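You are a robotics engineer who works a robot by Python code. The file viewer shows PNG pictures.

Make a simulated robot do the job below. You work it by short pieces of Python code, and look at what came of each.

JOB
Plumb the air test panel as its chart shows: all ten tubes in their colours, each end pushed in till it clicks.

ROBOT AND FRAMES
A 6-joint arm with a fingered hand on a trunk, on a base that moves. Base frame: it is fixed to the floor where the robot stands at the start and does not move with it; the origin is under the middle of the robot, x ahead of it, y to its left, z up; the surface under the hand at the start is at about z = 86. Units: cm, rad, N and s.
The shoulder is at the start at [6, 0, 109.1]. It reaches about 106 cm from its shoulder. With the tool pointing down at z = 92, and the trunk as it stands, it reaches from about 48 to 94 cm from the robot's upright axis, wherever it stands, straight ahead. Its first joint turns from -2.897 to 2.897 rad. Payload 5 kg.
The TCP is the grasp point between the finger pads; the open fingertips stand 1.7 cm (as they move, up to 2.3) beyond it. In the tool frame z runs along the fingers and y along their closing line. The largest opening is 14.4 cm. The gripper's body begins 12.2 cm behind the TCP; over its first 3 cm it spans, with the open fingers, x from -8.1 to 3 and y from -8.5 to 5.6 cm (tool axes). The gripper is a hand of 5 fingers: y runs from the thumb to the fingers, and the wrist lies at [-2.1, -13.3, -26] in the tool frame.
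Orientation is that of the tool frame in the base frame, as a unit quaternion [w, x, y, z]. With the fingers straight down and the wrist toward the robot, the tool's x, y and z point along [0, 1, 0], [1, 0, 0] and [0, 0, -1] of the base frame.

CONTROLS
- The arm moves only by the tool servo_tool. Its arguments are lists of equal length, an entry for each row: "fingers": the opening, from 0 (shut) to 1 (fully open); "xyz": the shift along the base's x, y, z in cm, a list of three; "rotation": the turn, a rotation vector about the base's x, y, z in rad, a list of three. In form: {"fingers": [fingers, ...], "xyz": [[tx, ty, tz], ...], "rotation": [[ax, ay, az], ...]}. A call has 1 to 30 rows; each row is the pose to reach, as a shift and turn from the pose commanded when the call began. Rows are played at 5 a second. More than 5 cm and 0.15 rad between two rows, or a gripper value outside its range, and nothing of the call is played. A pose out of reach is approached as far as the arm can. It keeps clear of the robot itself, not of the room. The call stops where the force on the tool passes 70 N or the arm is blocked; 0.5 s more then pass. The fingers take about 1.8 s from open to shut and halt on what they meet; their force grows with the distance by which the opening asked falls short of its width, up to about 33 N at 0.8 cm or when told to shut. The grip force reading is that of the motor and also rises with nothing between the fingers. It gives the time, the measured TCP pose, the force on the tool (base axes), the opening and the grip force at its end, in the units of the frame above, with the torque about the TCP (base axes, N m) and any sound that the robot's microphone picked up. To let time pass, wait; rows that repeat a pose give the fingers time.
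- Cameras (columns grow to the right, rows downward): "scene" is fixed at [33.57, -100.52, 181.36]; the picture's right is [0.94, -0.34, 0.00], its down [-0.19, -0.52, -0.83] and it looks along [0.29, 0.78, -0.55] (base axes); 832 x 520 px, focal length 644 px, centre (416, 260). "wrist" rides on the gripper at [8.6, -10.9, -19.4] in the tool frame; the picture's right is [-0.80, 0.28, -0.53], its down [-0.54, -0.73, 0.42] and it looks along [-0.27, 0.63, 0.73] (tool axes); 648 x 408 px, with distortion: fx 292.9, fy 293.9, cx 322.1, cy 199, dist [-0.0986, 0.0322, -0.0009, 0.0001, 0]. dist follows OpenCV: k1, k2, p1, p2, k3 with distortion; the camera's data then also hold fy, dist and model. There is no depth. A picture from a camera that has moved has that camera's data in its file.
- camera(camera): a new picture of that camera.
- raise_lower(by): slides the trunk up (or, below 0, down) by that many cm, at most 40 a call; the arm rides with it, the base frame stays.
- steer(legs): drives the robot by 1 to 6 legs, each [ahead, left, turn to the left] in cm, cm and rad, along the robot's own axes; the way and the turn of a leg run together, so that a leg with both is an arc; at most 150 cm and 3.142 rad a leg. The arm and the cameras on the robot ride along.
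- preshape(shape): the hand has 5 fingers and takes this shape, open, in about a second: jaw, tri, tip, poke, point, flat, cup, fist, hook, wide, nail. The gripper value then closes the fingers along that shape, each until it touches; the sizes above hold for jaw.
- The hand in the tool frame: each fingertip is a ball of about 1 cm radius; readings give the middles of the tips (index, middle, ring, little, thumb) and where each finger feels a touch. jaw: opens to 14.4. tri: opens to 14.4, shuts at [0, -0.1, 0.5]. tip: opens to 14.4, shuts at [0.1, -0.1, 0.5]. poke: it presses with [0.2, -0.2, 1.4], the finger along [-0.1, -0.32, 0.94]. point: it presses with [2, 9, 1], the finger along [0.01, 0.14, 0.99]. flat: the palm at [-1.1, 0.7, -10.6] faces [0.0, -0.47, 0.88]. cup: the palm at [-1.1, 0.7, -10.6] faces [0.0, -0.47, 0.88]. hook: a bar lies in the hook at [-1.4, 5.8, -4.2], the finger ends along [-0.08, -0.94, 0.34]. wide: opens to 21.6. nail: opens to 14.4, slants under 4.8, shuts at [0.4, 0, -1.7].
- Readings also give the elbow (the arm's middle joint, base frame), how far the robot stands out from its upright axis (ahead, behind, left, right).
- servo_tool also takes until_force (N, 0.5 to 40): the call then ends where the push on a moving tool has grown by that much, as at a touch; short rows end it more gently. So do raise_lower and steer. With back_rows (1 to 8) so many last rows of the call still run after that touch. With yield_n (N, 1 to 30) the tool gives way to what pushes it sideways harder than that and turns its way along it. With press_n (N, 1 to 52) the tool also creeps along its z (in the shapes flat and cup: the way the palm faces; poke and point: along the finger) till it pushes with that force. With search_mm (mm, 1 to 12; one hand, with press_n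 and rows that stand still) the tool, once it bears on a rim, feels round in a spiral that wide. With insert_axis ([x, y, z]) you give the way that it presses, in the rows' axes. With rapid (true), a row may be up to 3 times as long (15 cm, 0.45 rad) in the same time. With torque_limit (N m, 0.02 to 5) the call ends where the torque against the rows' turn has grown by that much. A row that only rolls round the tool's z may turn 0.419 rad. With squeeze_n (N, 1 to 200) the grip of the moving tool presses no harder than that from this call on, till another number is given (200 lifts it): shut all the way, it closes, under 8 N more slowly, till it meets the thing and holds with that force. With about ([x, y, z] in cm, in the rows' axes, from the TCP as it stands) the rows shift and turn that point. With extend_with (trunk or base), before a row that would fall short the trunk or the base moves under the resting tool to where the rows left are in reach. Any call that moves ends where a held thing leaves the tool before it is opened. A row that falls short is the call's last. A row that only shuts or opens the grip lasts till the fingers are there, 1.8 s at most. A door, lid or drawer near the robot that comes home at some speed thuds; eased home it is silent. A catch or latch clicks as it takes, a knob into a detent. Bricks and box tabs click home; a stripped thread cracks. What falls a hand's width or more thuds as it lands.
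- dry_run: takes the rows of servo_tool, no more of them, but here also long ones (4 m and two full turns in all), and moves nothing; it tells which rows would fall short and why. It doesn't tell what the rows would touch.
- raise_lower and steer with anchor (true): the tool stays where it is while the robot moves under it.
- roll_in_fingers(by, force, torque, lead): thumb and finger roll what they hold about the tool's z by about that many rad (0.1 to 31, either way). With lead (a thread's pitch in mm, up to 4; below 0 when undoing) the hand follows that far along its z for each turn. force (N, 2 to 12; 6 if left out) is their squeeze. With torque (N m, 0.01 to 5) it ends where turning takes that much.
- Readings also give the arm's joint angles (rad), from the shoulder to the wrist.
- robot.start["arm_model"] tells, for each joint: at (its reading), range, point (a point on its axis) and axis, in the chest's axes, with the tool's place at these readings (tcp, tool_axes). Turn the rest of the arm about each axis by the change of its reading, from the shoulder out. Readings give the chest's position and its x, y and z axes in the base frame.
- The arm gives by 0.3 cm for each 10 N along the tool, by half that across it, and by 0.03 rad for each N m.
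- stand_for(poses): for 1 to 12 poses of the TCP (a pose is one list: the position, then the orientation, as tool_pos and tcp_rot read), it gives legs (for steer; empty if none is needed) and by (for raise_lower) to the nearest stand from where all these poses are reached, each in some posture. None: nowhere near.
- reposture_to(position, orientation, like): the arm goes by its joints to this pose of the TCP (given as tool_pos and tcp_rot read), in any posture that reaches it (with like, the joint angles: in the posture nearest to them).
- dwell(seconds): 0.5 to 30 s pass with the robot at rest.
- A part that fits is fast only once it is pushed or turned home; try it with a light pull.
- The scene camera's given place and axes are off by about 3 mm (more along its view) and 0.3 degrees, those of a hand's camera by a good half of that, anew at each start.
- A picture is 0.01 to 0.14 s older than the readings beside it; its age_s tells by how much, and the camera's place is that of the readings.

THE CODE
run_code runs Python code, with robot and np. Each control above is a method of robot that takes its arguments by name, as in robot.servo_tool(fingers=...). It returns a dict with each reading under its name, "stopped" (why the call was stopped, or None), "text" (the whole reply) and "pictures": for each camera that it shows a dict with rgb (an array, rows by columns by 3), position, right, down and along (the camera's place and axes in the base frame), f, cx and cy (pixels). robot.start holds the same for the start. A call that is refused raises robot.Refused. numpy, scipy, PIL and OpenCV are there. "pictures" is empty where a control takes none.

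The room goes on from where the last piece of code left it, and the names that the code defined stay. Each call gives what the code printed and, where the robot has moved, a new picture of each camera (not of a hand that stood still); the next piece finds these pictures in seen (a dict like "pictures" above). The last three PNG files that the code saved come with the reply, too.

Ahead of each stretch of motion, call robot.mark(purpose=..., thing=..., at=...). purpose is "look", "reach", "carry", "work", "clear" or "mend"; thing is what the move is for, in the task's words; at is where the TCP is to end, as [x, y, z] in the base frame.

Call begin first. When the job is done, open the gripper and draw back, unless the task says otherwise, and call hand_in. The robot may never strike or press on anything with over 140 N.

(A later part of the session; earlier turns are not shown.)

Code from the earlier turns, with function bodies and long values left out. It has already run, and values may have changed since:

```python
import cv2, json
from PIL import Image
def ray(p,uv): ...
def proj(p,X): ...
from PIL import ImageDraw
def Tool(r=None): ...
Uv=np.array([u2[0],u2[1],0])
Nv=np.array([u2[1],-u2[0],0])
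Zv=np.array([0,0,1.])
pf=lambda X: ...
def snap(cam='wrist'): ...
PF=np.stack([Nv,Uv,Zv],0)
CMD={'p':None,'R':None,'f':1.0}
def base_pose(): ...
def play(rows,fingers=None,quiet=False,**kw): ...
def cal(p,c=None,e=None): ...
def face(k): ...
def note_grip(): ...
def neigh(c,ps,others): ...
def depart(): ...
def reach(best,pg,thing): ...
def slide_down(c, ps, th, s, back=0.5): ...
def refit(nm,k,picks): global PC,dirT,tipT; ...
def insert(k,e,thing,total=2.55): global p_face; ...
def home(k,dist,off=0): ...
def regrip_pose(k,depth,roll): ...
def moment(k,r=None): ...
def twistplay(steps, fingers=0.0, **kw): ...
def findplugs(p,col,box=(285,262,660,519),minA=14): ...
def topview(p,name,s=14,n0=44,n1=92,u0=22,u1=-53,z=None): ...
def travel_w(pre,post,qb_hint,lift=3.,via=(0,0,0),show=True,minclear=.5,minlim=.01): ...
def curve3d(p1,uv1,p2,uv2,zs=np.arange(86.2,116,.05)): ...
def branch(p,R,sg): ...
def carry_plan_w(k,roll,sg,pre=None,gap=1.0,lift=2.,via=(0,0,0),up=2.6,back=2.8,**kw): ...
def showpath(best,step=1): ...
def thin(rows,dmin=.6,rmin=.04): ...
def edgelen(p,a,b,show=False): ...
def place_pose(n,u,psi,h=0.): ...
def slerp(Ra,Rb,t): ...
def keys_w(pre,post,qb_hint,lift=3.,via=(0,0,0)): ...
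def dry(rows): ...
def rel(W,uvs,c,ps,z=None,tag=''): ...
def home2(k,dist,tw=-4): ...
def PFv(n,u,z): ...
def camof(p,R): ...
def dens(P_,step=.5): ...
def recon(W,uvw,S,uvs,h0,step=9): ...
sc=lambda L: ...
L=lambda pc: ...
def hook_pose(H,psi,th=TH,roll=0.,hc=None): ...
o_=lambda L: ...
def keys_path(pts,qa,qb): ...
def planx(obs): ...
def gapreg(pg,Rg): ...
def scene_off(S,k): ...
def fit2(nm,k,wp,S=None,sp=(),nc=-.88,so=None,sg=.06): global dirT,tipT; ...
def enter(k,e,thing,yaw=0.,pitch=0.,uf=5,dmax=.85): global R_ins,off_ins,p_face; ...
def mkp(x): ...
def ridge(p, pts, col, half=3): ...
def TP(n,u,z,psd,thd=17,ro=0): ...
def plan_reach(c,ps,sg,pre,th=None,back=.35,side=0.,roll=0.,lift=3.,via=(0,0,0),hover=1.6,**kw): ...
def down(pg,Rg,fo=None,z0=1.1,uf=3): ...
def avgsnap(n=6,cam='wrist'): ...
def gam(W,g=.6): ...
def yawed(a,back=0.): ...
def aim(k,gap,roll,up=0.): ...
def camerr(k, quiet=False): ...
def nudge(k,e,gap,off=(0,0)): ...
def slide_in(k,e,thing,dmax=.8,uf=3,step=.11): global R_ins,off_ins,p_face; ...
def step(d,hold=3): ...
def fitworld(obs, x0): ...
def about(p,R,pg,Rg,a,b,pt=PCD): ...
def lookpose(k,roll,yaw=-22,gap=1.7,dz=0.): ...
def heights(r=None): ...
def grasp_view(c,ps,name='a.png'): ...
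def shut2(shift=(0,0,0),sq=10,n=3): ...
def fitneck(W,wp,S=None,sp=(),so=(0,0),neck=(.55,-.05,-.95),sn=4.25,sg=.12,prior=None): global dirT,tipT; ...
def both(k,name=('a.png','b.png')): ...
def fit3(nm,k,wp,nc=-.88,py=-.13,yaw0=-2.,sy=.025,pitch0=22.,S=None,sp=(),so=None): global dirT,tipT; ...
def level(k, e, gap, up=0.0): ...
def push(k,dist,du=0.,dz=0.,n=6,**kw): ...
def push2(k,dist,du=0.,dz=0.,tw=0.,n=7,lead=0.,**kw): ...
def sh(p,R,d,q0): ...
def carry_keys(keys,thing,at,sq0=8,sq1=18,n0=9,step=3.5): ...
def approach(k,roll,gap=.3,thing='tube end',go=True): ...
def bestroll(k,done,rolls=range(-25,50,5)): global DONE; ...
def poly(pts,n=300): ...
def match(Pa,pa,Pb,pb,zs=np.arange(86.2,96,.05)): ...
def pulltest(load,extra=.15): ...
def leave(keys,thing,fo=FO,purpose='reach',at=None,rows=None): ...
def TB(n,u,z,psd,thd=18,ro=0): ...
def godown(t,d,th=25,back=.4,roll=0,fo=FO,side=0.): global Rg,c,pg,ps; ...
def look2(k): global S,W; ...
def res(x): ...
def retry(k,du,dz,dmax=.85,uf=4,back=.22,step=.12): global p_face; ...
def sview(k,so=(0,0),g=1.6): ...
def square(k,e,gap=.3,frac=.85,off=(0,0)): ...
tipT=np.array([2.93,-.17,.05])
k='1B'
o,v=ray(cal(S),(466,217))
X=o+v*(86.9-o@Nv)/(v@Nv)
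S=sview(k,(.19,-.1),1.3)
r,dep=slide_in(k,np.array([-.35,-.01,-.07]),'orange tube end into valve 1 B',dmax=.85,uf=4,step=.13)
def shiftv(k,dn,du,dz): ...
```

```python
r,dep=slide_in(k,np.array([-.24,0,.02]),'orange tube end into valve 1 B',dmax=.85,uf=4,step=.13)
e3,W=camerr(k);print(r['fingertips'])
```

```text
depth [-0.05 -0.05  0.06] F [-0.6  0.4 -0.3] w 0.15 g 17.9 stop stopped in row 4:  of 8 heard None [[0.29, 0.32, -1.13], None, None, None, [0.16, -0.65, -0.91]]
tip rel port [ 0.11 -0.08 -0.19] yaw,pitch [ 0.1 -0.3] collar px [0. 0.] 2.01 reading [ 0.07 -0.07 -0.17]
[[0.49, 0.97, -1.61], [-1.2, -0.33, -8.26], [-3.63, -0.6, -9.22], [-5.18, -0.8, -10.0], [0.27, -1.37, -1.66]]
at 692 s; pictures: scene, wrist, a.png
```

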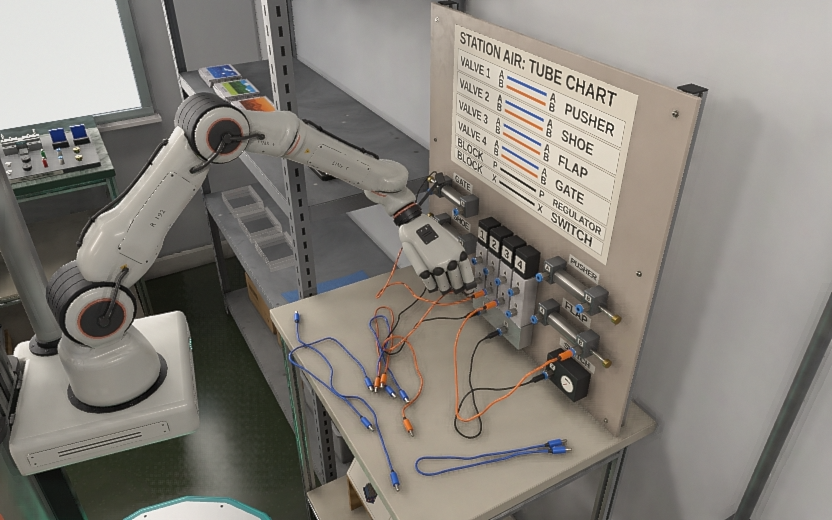

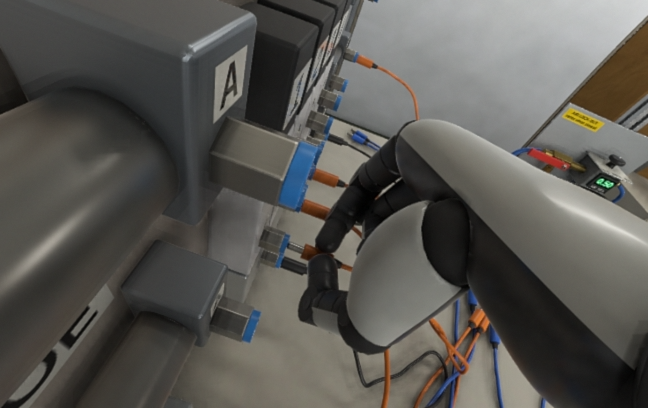

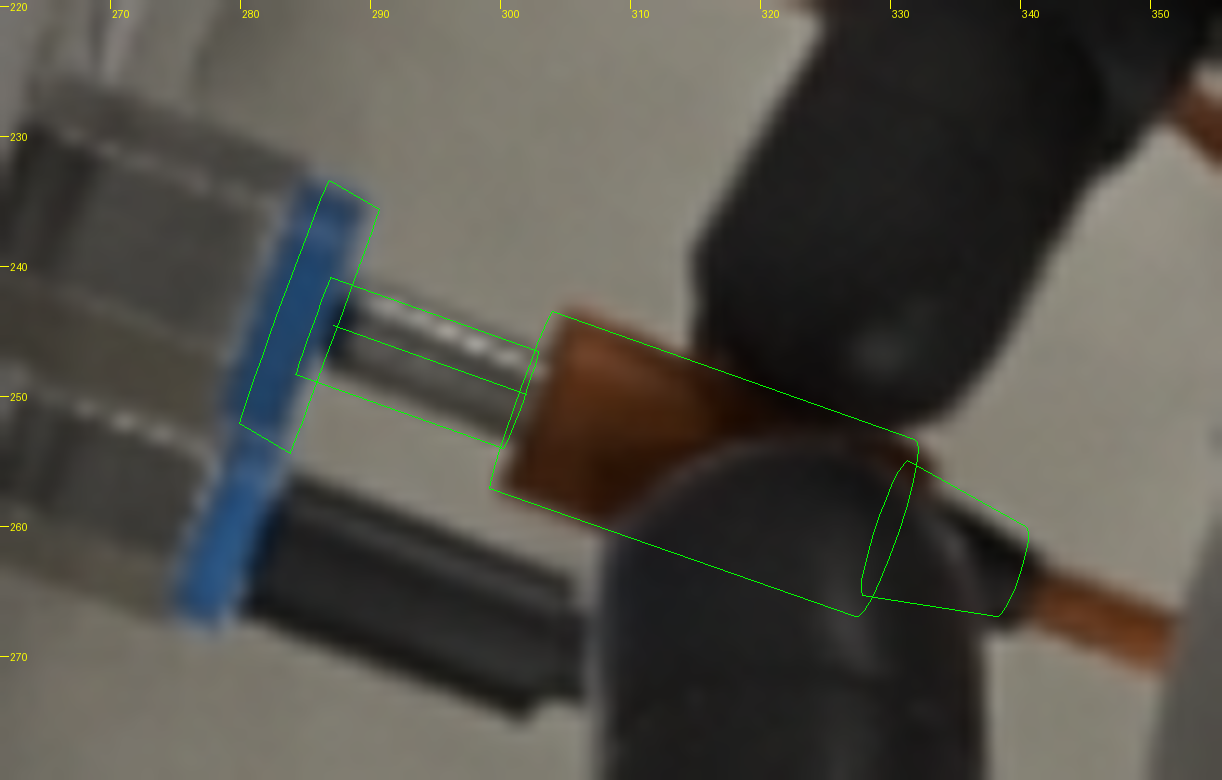

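```python
p,R=Tool();CMD['p']=None
r=play([(p+.12*Nv,R),(p+.24*Nv,R)]+[(p+.24*Nv,R)]*4,0.0)
print('mean F',(PF@np.array(r['mean force'])).round(2),'moved',((Tool()[0]-p)@PF.T).round(2))
e3,W=camerr(k)
```

```text
t=693.7 pos=[82.54, 4.3, 97.3] F=[-6.7, -1.5, 0.3] T=[0.01, -0.08, 0.02] w=0.18 g=17.3 q=[-0.318, 0.71, 0.0, 1.487, -1.332, 1.244, 2.087] stop=None | mean force: [-6.72, -1.51, 0.17] | touch: [[0.2, 0.46, -1.08], -, -, -, [0.07, -0.58, -0.87]] | joints allow a turn about the tool's z of: [2.269, -1.396]
mean F [-6.88 -0.38  0.17] moved [ 0.05 -0.03  0.  ]
tip rel port [ 0.06 -0.23 -0.18] yaw,pitch [-0.1 -0.3] collar px [0. 0.] 1.98 reading [ 0.11 -0.1  -0.18]
at 694 s; pictures: scene, wrist, a.png
```

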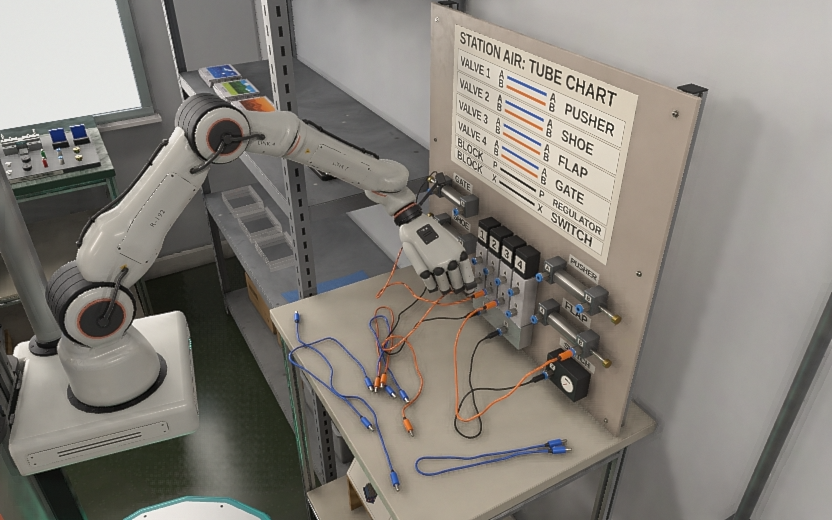

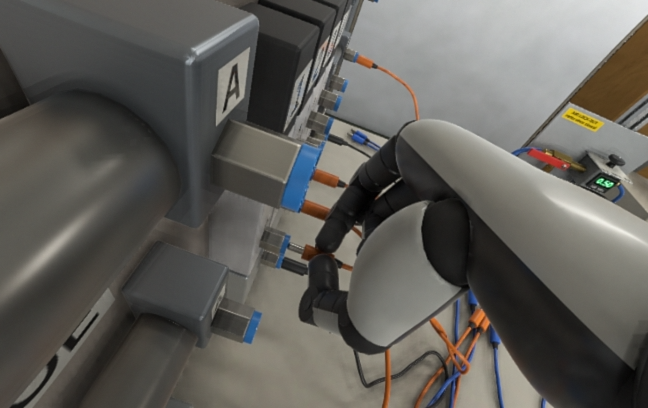

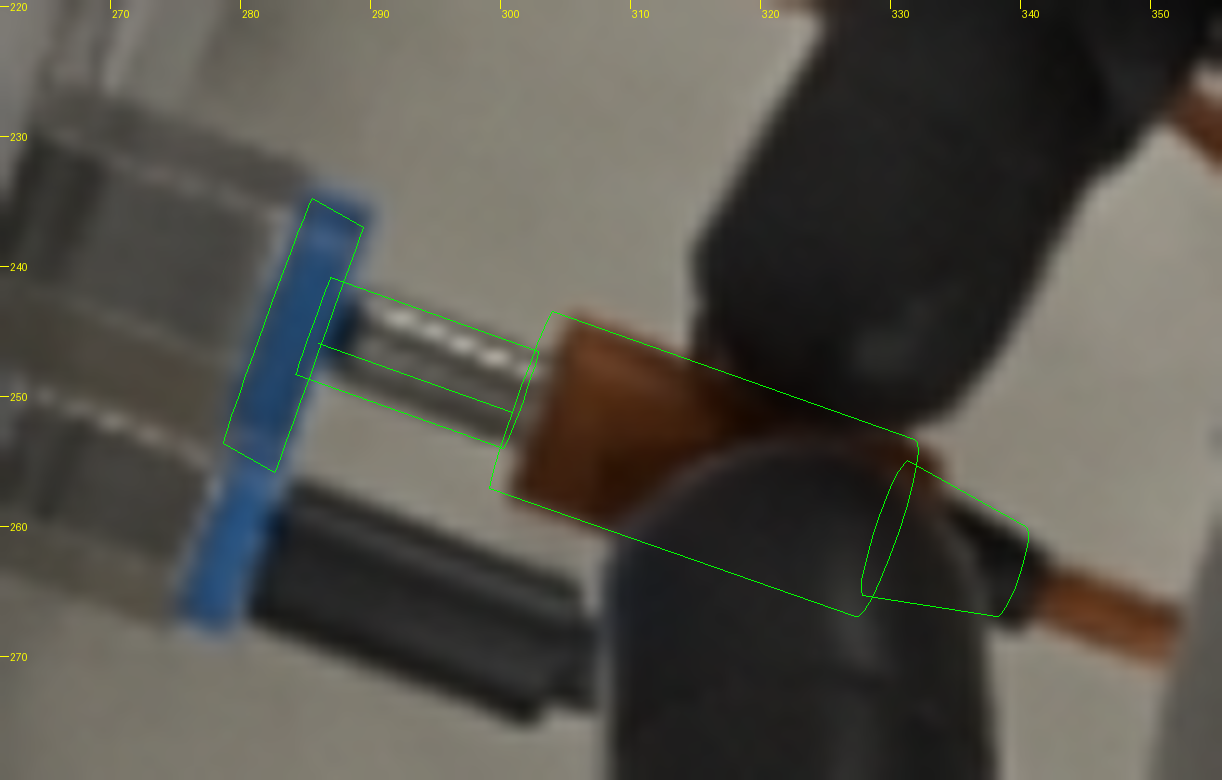

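```python
def ft(n=40):
    Fs=[];Ts=[]
    for i in range(n):
        r=robot.camera(camera='wrist');Fs.append(r['ft_force']);Ts.append(r['wrist_torque'])
    return np.array(Fs),np.array(Ts),r
r=robot.camera(camera='wrist');print([a for a in r])
Fs,Ts,r=ft(30);print(Fs.mean(0),Fs.std(0),Ts.mean(0),Ts.std(0),r['text'][:60])
```

```text
['stopped', 'text', 'taken', 'pictures']
Traceback (most recent call last):
  File "code372", line 7, in <module>
    Fs,Ts,r=ft(30);print(Fs.mean(0),Fs.std(0),Ts.mean(0),Ts.std(0),r['text'][:60])
            ~~^^^^
  File "code372", line 4, in ft
    r=robot.camera(camera='wrist');Fs.append(r['ft_force']);Ts.append(r['wrist_torque'])
                                             ~^^^^^^^^^^^^
KeyError: 'ft_force'
at 694 s; pictures: none, as the robot has not moved
```

```python
rs=[robot.dwell(seconds=.5) for i in range(8)];print(rs[0]['text'])
Fs=np.array([r['mean force'] for r in rs]);Ts=np.array([r['wrist_torque'] for r in rs]);print(Fs,Ts,Ts.mean(0),Ts.std(0))
F=PF@Fs.mean(0);T=PF@Ts.mean(0);tp=PF@(Tool()[1]@tipT)/100
print('model tip from TCP',tp*100,'contact u,z',100*(tp[0]*F[1]-T[2])/F[0],100*(T[1]+tp[0]*F[2])/F[0])
```

```text
time_s: 694.2
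tool_pos: [82.54, 4.3, 97.3]
tcp_rot: [0.051, 0.982, 0.068, 0.167]
ft_force: [-6.9, -0.7, 0.4]
mean force: [-7.12, -1.78, -0.08]
wrist_torque: [0.02, -0.08, 0.03]
width: 0.18
grip_force: 17.8
shape: nail
fingertips: [[0.49, 0.97, -1.61], [-1.2, -0.33, -8.26], [-3.63, -0.6, -9.22], [-5.18, -0.8, -10.0], [0.25, -1.37, -1.62]]
touch: [[0.2, 0.33, -1.14], -, -, -, [0.1, -0.59, -0.85]]
joint angles: [-0.318, 0.71, 0.0, 1.489, -1.332, 1.244, 2.087]
elbow: [36.34, 8.04, 140.36]
trunk travel left (down, up): [-57.0, 2.0]
robot x, y, heading: [5.81, -0.26, -0.0]
stands out: [78.3, 31.9, 31.9, 31.9]
chest position: [5.85, -0.17, 116.11]
chest axes: [[1.0, -0.0001, -0.0009], [0.0001, 1.0, -0.0008], [0.0009, 0.0008, 1.0]]
[[-7.12 -1.78 -0.08]
 [-6.52 -1.23  0.24]
 [-6.28 -1.12  0.45]
 [-6.64 -1.19  0.2 ]
 [-6.67 -1.51  0.45]
 [-6.28 -1.4   0.61]
 [-6.62 -1.66  0.19]
 [-6.53 -1.36  0.63]] [[ 0.02 -0.08  0.03]
 [ 0.01 -0.08  0.02]
 [ 0.01 -0.08  0.01]
 [ 0.05 -0.12 -0.01]
 [ 0.01 -0.03  0.05]
 [ 0.01 -0.08  0.  ]
 [-0.01 -0.07 -0.01]
 [ 0.03 -0.07 -0.01]] [ 0.02 -0.08  0.01] [0.02 0.02 0.02]
model tip from TCP [2.89 0.28 0.98] contact u,z 0.27879897944832205 1.0139863563683684
at 698 s; pictures: scene, wrist
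```

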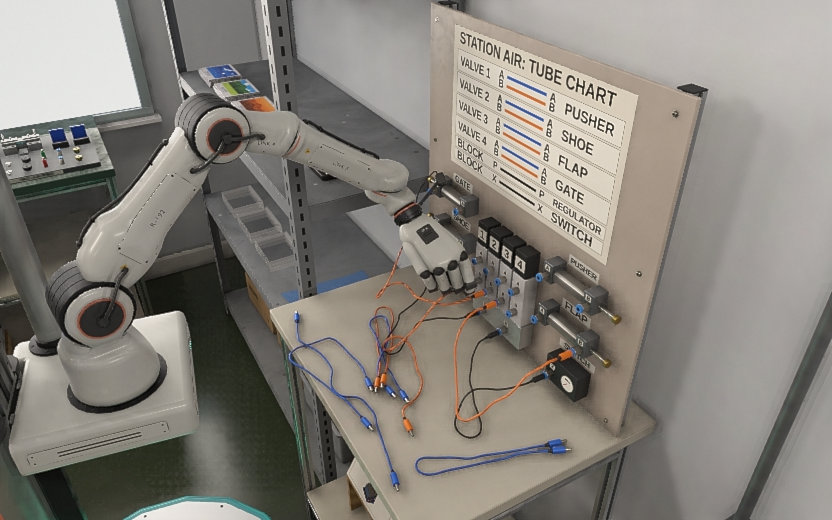

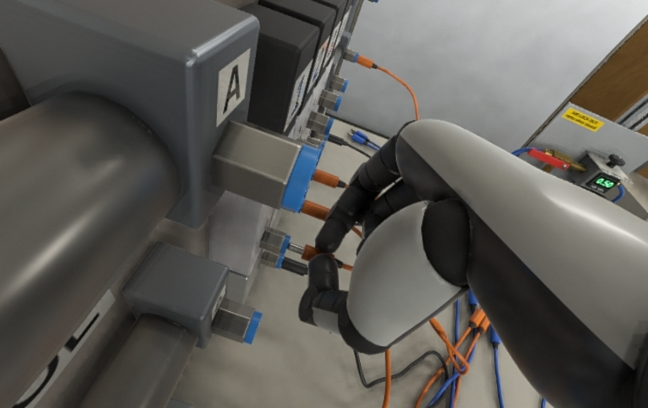

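```python
def zoomport(k,name='a.png',n=4,g=1.5,s=22,Ws=None):
    Ws=Ws or [snap() for i in range(n)];im=np.clip(np.mean([w['rgb'] for w in Ws],0)*g,0,255).astype(np.float32);pc=cal(Ws[-1])
    u0=proj(pc,face(k));a=proj(pc,face(k)-Nv)-u0;sc_=np.linalg.norm(a);a/=sc_;b=np.array([-a[1],a[0]])
    yy,xx=np.meshgrid(np.arange(-16,16,1/s),np.arange(-22,30,1/s),indexing='ij');uv=(u0+xx[...,None]*a+yy[...,None]*b).astype(np.float32)
    o=Image.fromarray(np.clip(cv2.remap(im,uv[...,0],uv[...,1],cv2.INTER_CUBIC),0,255).astype(np.uint8));d=ImageDraw.Draw(o)
    for y in range(-14,16,2):
        d.text((2,(y+16)*s-5),str(y),fill=(255,255,0))
        for x in (-12,-7,4,10,24): d.line([(x+22)*s-5,(y+16)*s,(x+22)*s+5,(y+16)*s],fill=(0,255,0))
    o.save(name);print('px/cm %.1f'%sc_,'image-down per cm u,z',[round(float((proj(pc,face(k)+v)-u0)@b),1) for v in (Uv,Zv)])
zoomport(k)
```

```text
px/cm 13.2 image-down per cm u,z [11.4, -7.8]
at 698 s; pictures: a.png
```

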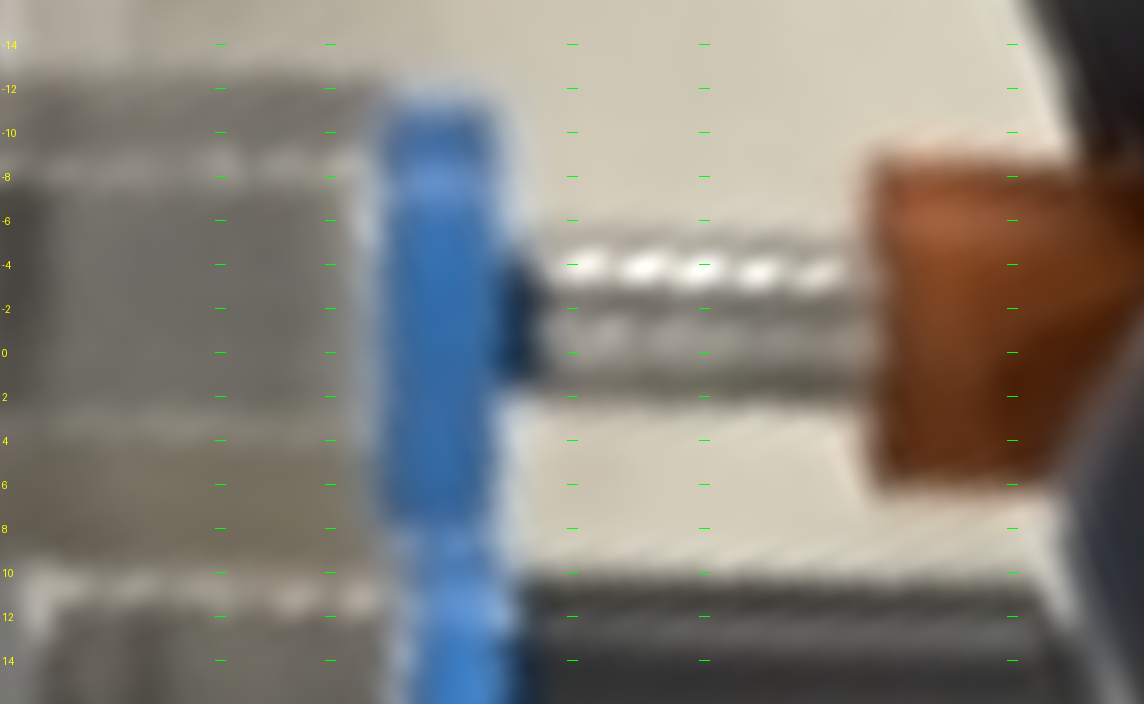

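```python
CMD['p']=None;e4,W=shiftv(k,-.45,-.08,-.15);zoomport(k,n=2)
```

```text
moved [-0.24  0.05 -0.18] w 0.1 None
tip rel port [-0.06 -0.1  -0.37] yaw,pitch [ 0.1 -0.4] collar px [0. 0.] 1.80 reading [-0.12 -0.05 -0.36]
px/cm 13.3 image-down per cm u,z [11.3, -8.0]
at 698 s; pictures: scene, wrist, a.png
```

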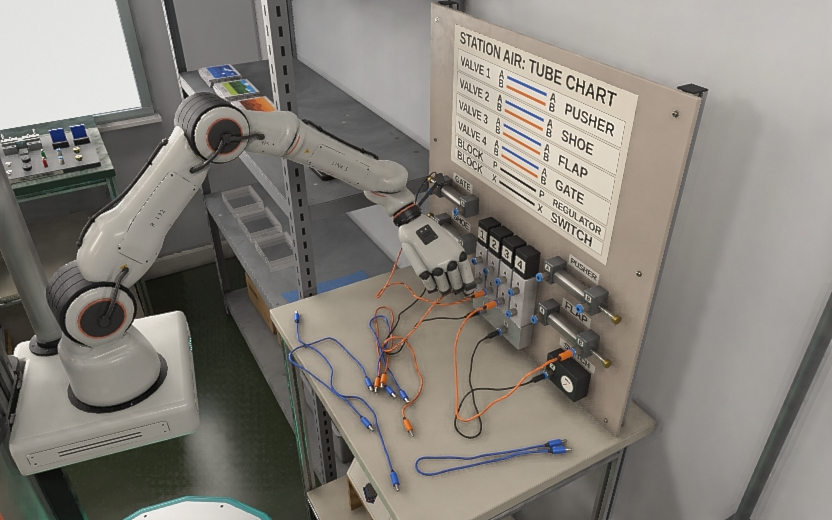

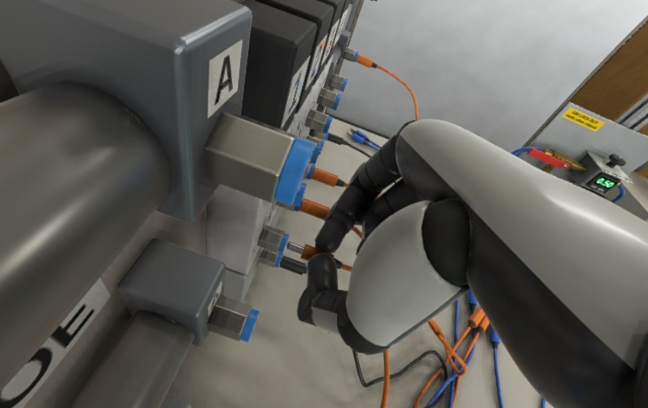

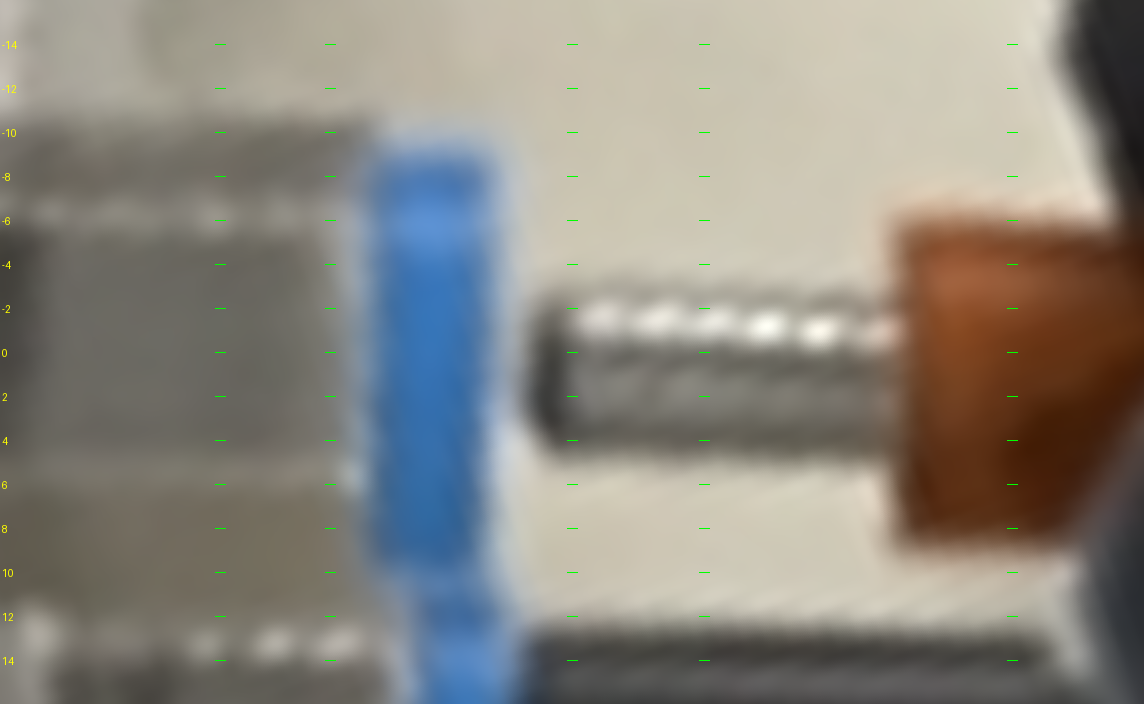

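```python
r,dep=slide_in(k,np.array([-.13,.04,0]),'orange tube end into valve 1 B',dmax=.85,uf=4,step=.13)
zoomport(k,n=2)
```

```text
depth [ 0.03 -0.01  0.07] F [-1.   0.3  0.5] w 0.1 g 17.4 stop stopped in row 4:  of 7 heard None [[0.15, 0.41, -1.11], None, None, None, [0.02, -0.62, -0.84]]
px/cm 13.4 image-down per cm u,z [11.4, -8.0]
at 700 s; pictures: scene, wrist, a.png
```

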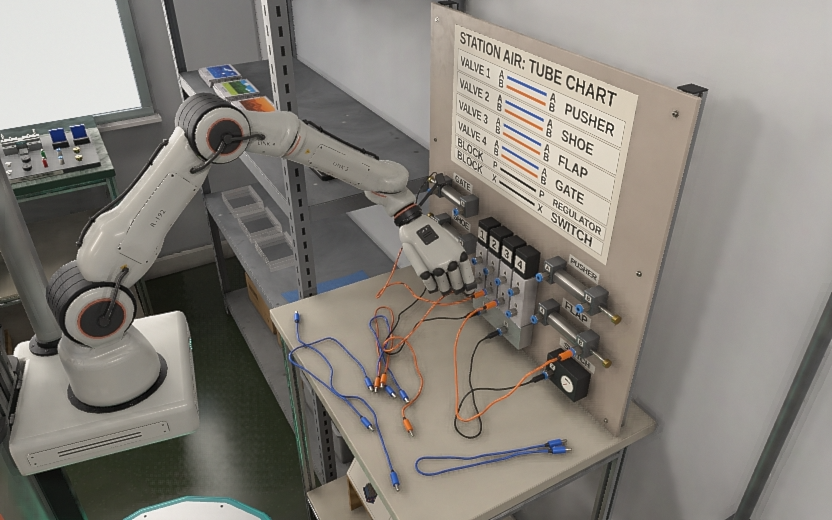

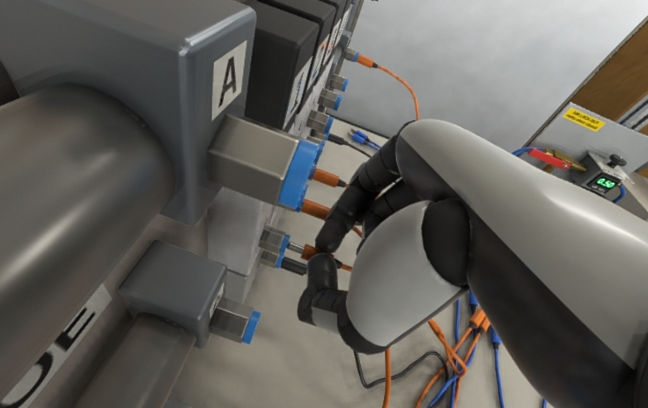

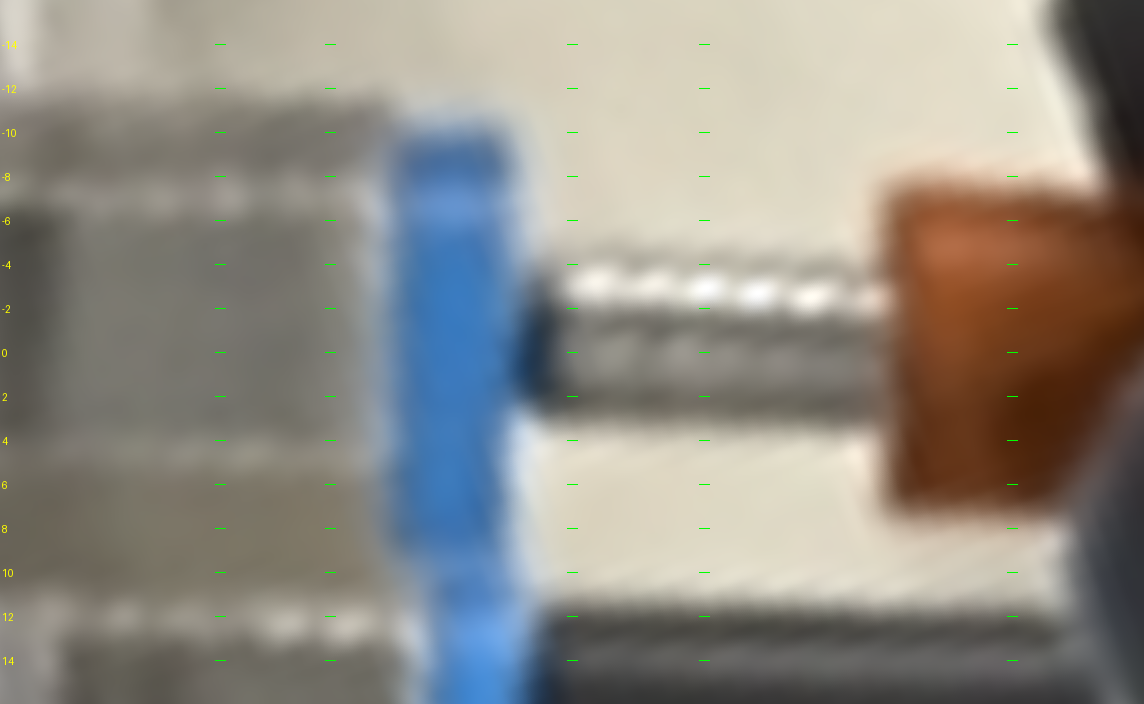

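```python
CMD['p']=None;e4,W=shiftv(k,-.25,.2,.3);zoomport(k,n=2)
```

```text
moved [-0.18  0.08  0.2 ] w 0.1 None
tip rel port [-0.3  -0.04 -0.02] yaw,pitch [-0.  -0.4] collar px [0. 0.] 1.92 reading [-0.14 -0.02 -0.09]
px/cm 13.1 image-down per cm u,z [11.2, -7.8]
at 701 s; pictures: scene, wrist, a.png
```

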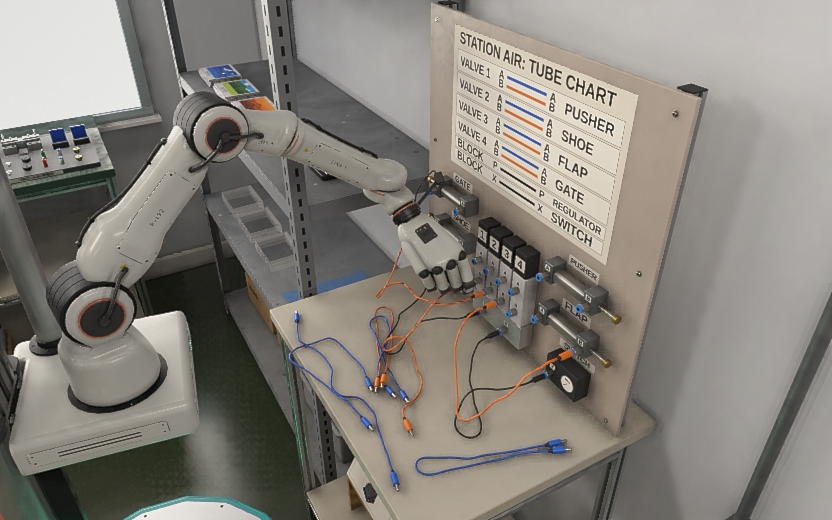

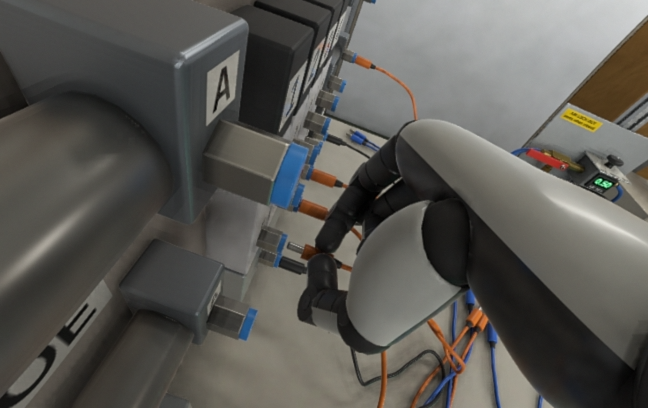

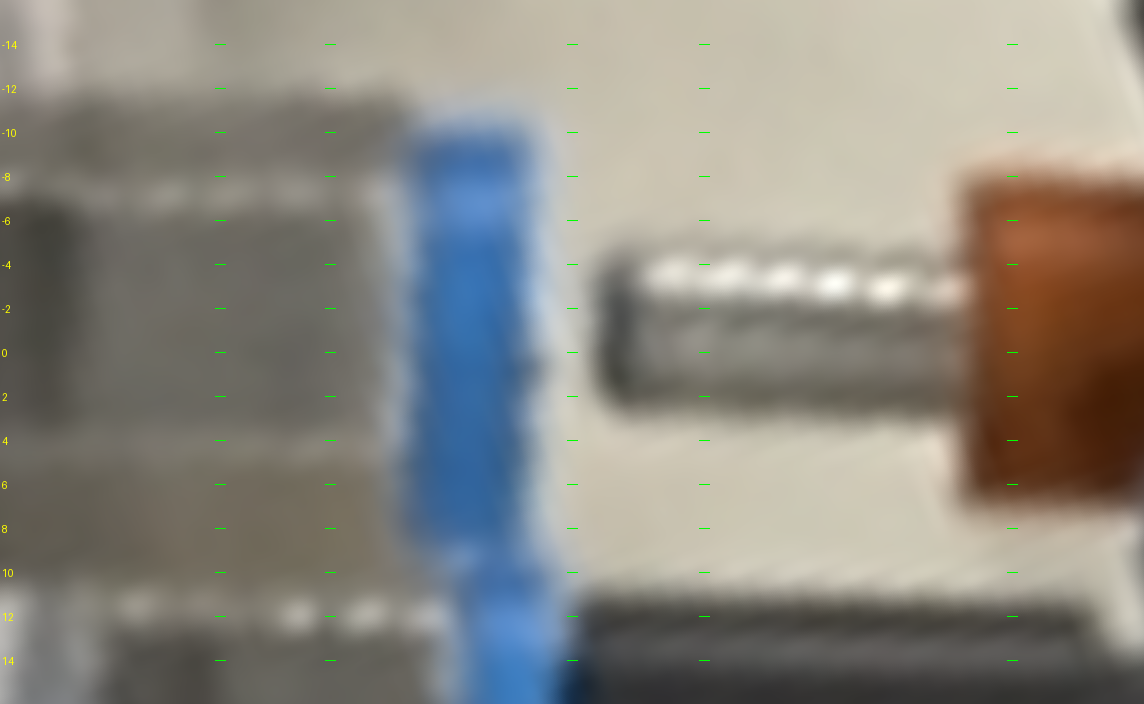

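```python
e4,W=shiftv(k,0,.12,.14);zoomport(k,'b.png',n=2)
r,dep=slide_in(k,np.array([-.25,0,0]),'orange tube end into valve 1 B',dmax=.85,uf=4,step=.13)
e3,W=camerr(k);zoomport(k,'c.png',n=2)
```

```text
moved [-0.03  0.26  0.21] w 0.1 None
tip rel port [-0.13  0.17  0.25] yaw,pitch [ 0.1 -0.4] collar px [0. 0.] 1.94 reading [-0.16  0.24  0.12]
px/cm 12.9 image-down per cm u,z [11.1, -7.7]
depth [ 0.45 -0.08 -0.02] F [ 1.3 -0.   1.9] w 0.1 g 18.1 stop stopped in row 8:  of 8 heard None [[0.15, 0.39, -1.1], None, None, None, [-0.02, -0.57, -0.65]]
tip rel port [ 0.67  0.09 -0.08] yaw,pitch [ 0.2 -0.3] collar px [0. 0.] 1.87 reading [0.53 0.16 0.1 ]
px/cm 13.0 image-down per cm u,z [11.1, -7.8]
at 703 s; pictures: scene, wrist, b.png, a.png, c.png
```

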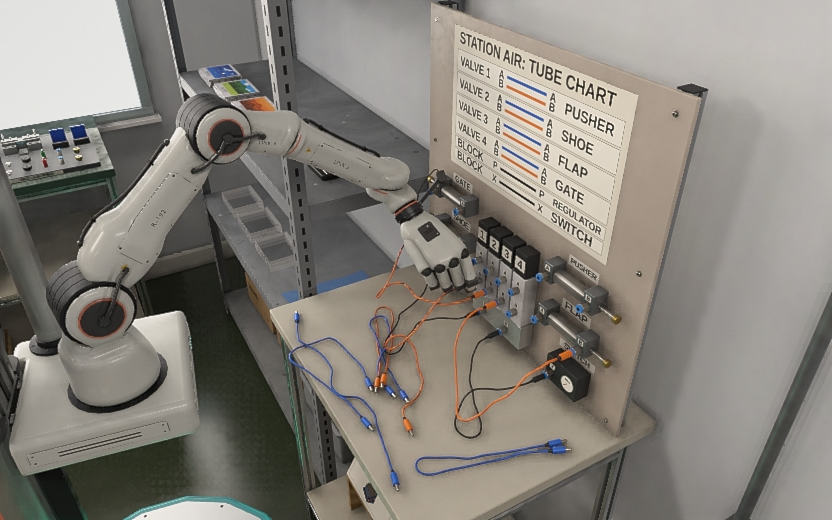

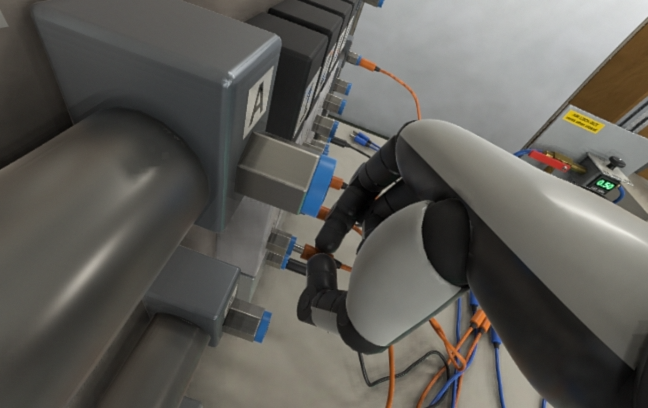

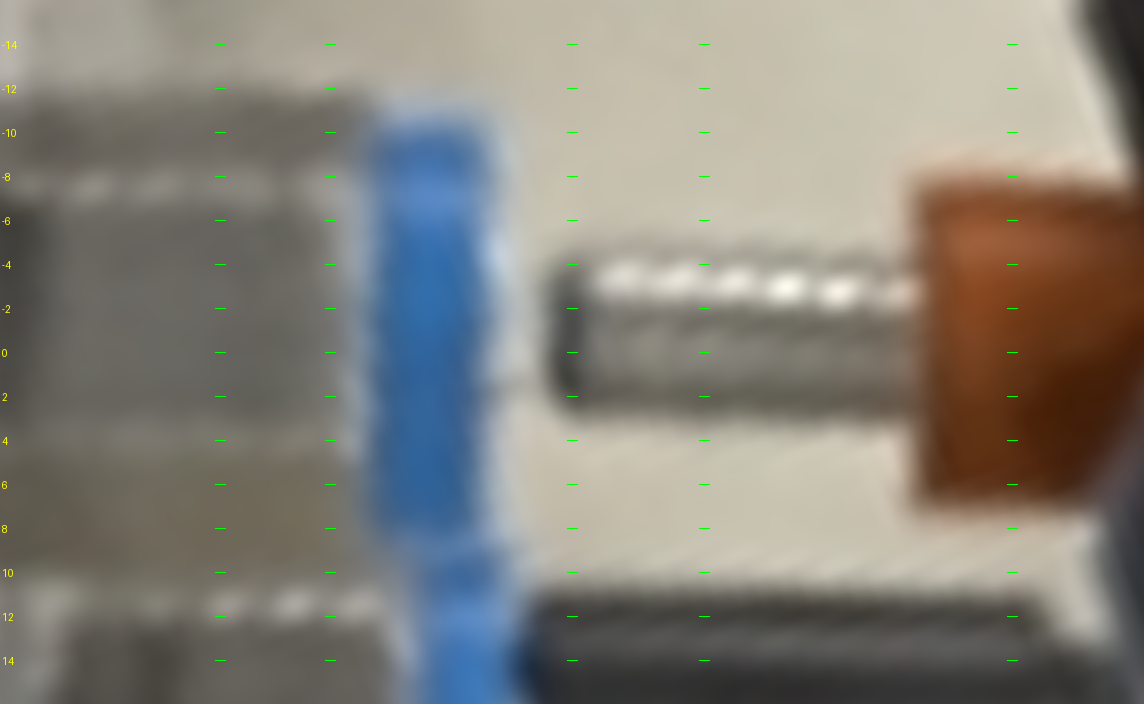

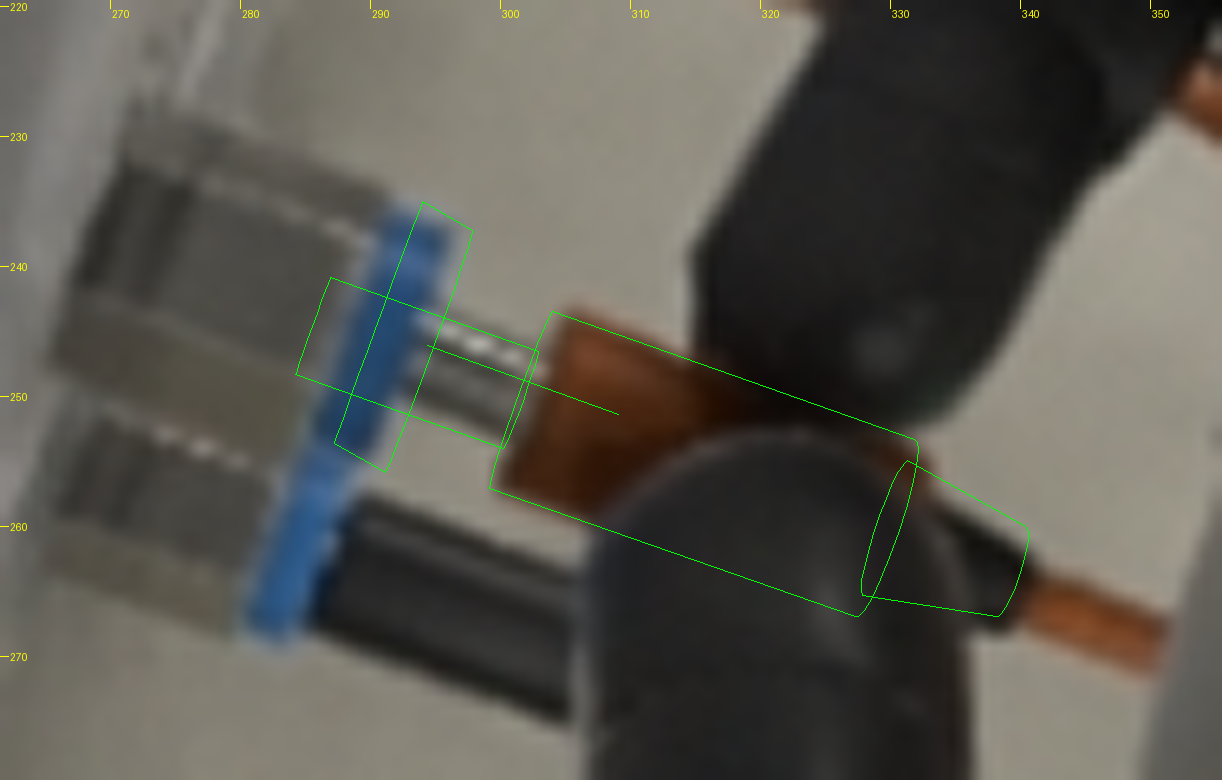

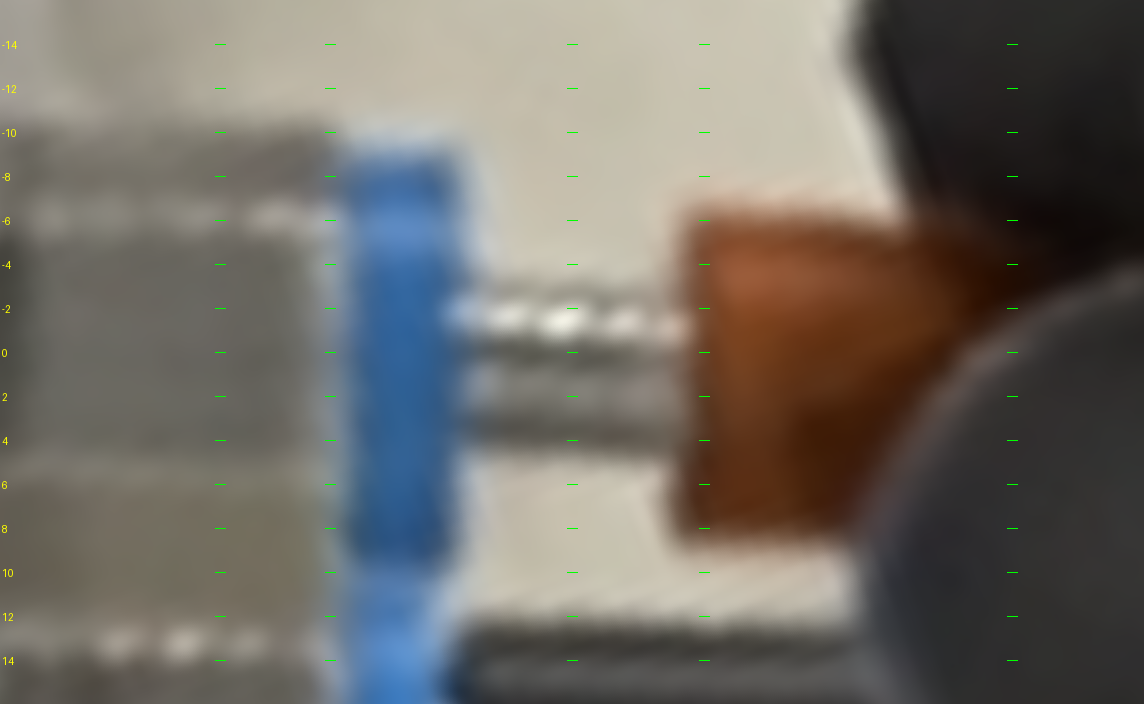

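```python
r,F=push(k,1.0,du=.05,dz=.1);e3,W=camerr(k);print(r['fingertips'])
```

```text
t=704.8 pos=[83.39, 4.61, 97.62] F=[-12.5, -1.5, 1.1] T=[0.0, -0.12, 0.0] w=0.16 g=18.3 q=[-0.321, 0.735, 0.0, 1.436, -1.325, 1.269, 2.054] stop=None | touch: [[0.19, 0.53, -1.03], -, -, -, [-0.02, -0.55, -0.84]] | joints allow a turn about the tool's z of: [1.571, -1.396]
hand depth [ 0.92 -0.17  0.02] F [-12.6   0.6   1.1] HEARD None
tip rel port [1.07 0.12 0.12] yaw,pitch [-0.1 -0.4] collar px [0. 0.] 1.91 reading [1.01 0.05 0.13]
[[0.46, 1.13, -1.54], [-1.2, -0.33, -8.26], [-3.63, -0.6, -9.22], [-5.18, -0.8, -10.0], [0.16, -1.34, -1.81]]
at 705 s; pictures: scene, wrist, a.png
```

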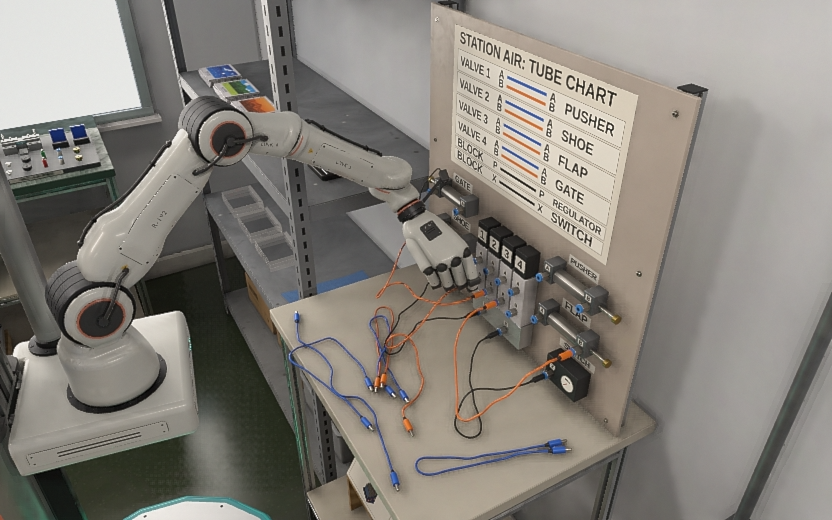

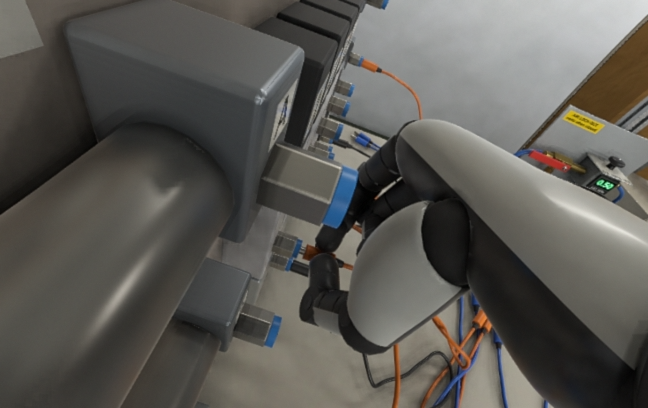

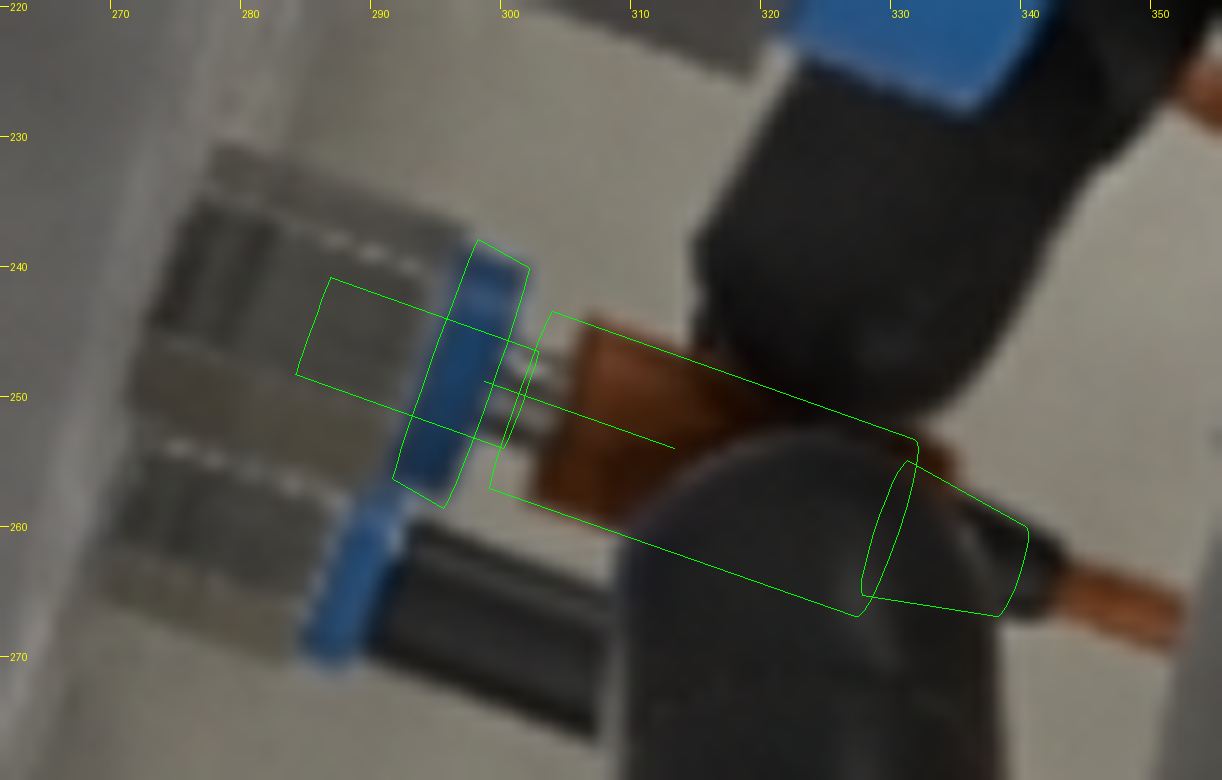

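```python
r,F=push2(k,1.15,du=.05,dz=.06,tw=-2.5,lead=.33,squeeze_n=200);e3,W=camerr(k);print(r['fingertips'])
```

```text
t=706.5 pos=[84.09, 4.87, 97.75] F=[-21.8, -2.2, 3.3] T=[0.03, -0.19, 0.0] w=0.03 g=33.0 q=[-0.323, 0.773, 0.0, 1.365, -1.316, 1.323, 2.03] stop=None | touch: [[0.0, 0.52, -0.68], -, -, -, [-0.15, -0.62, -0.82]] | joints allow a turn about the tool's z of: [1.047, -1.571] | heard: snap
hand depth [ 1.65 -0.03  0.15] F [-21.9   1.4   3.3] HEARD snap
tip rel port [1.8  0.03 0.28] yaw,pitch [-2.5 -0.2] collar px [0. 0.] 0.78 reading [1.74 0.07 0.28]
[[0.41, 1.11, -1.45], [-1.2, -0.33, -8.26], [-3.63, -0.6, -9.22], [-5.28, -0.79, -9.97], [-0.2, -1.33, -1.77]]
at 707 s; pictures: scene, wrist, a.png
```

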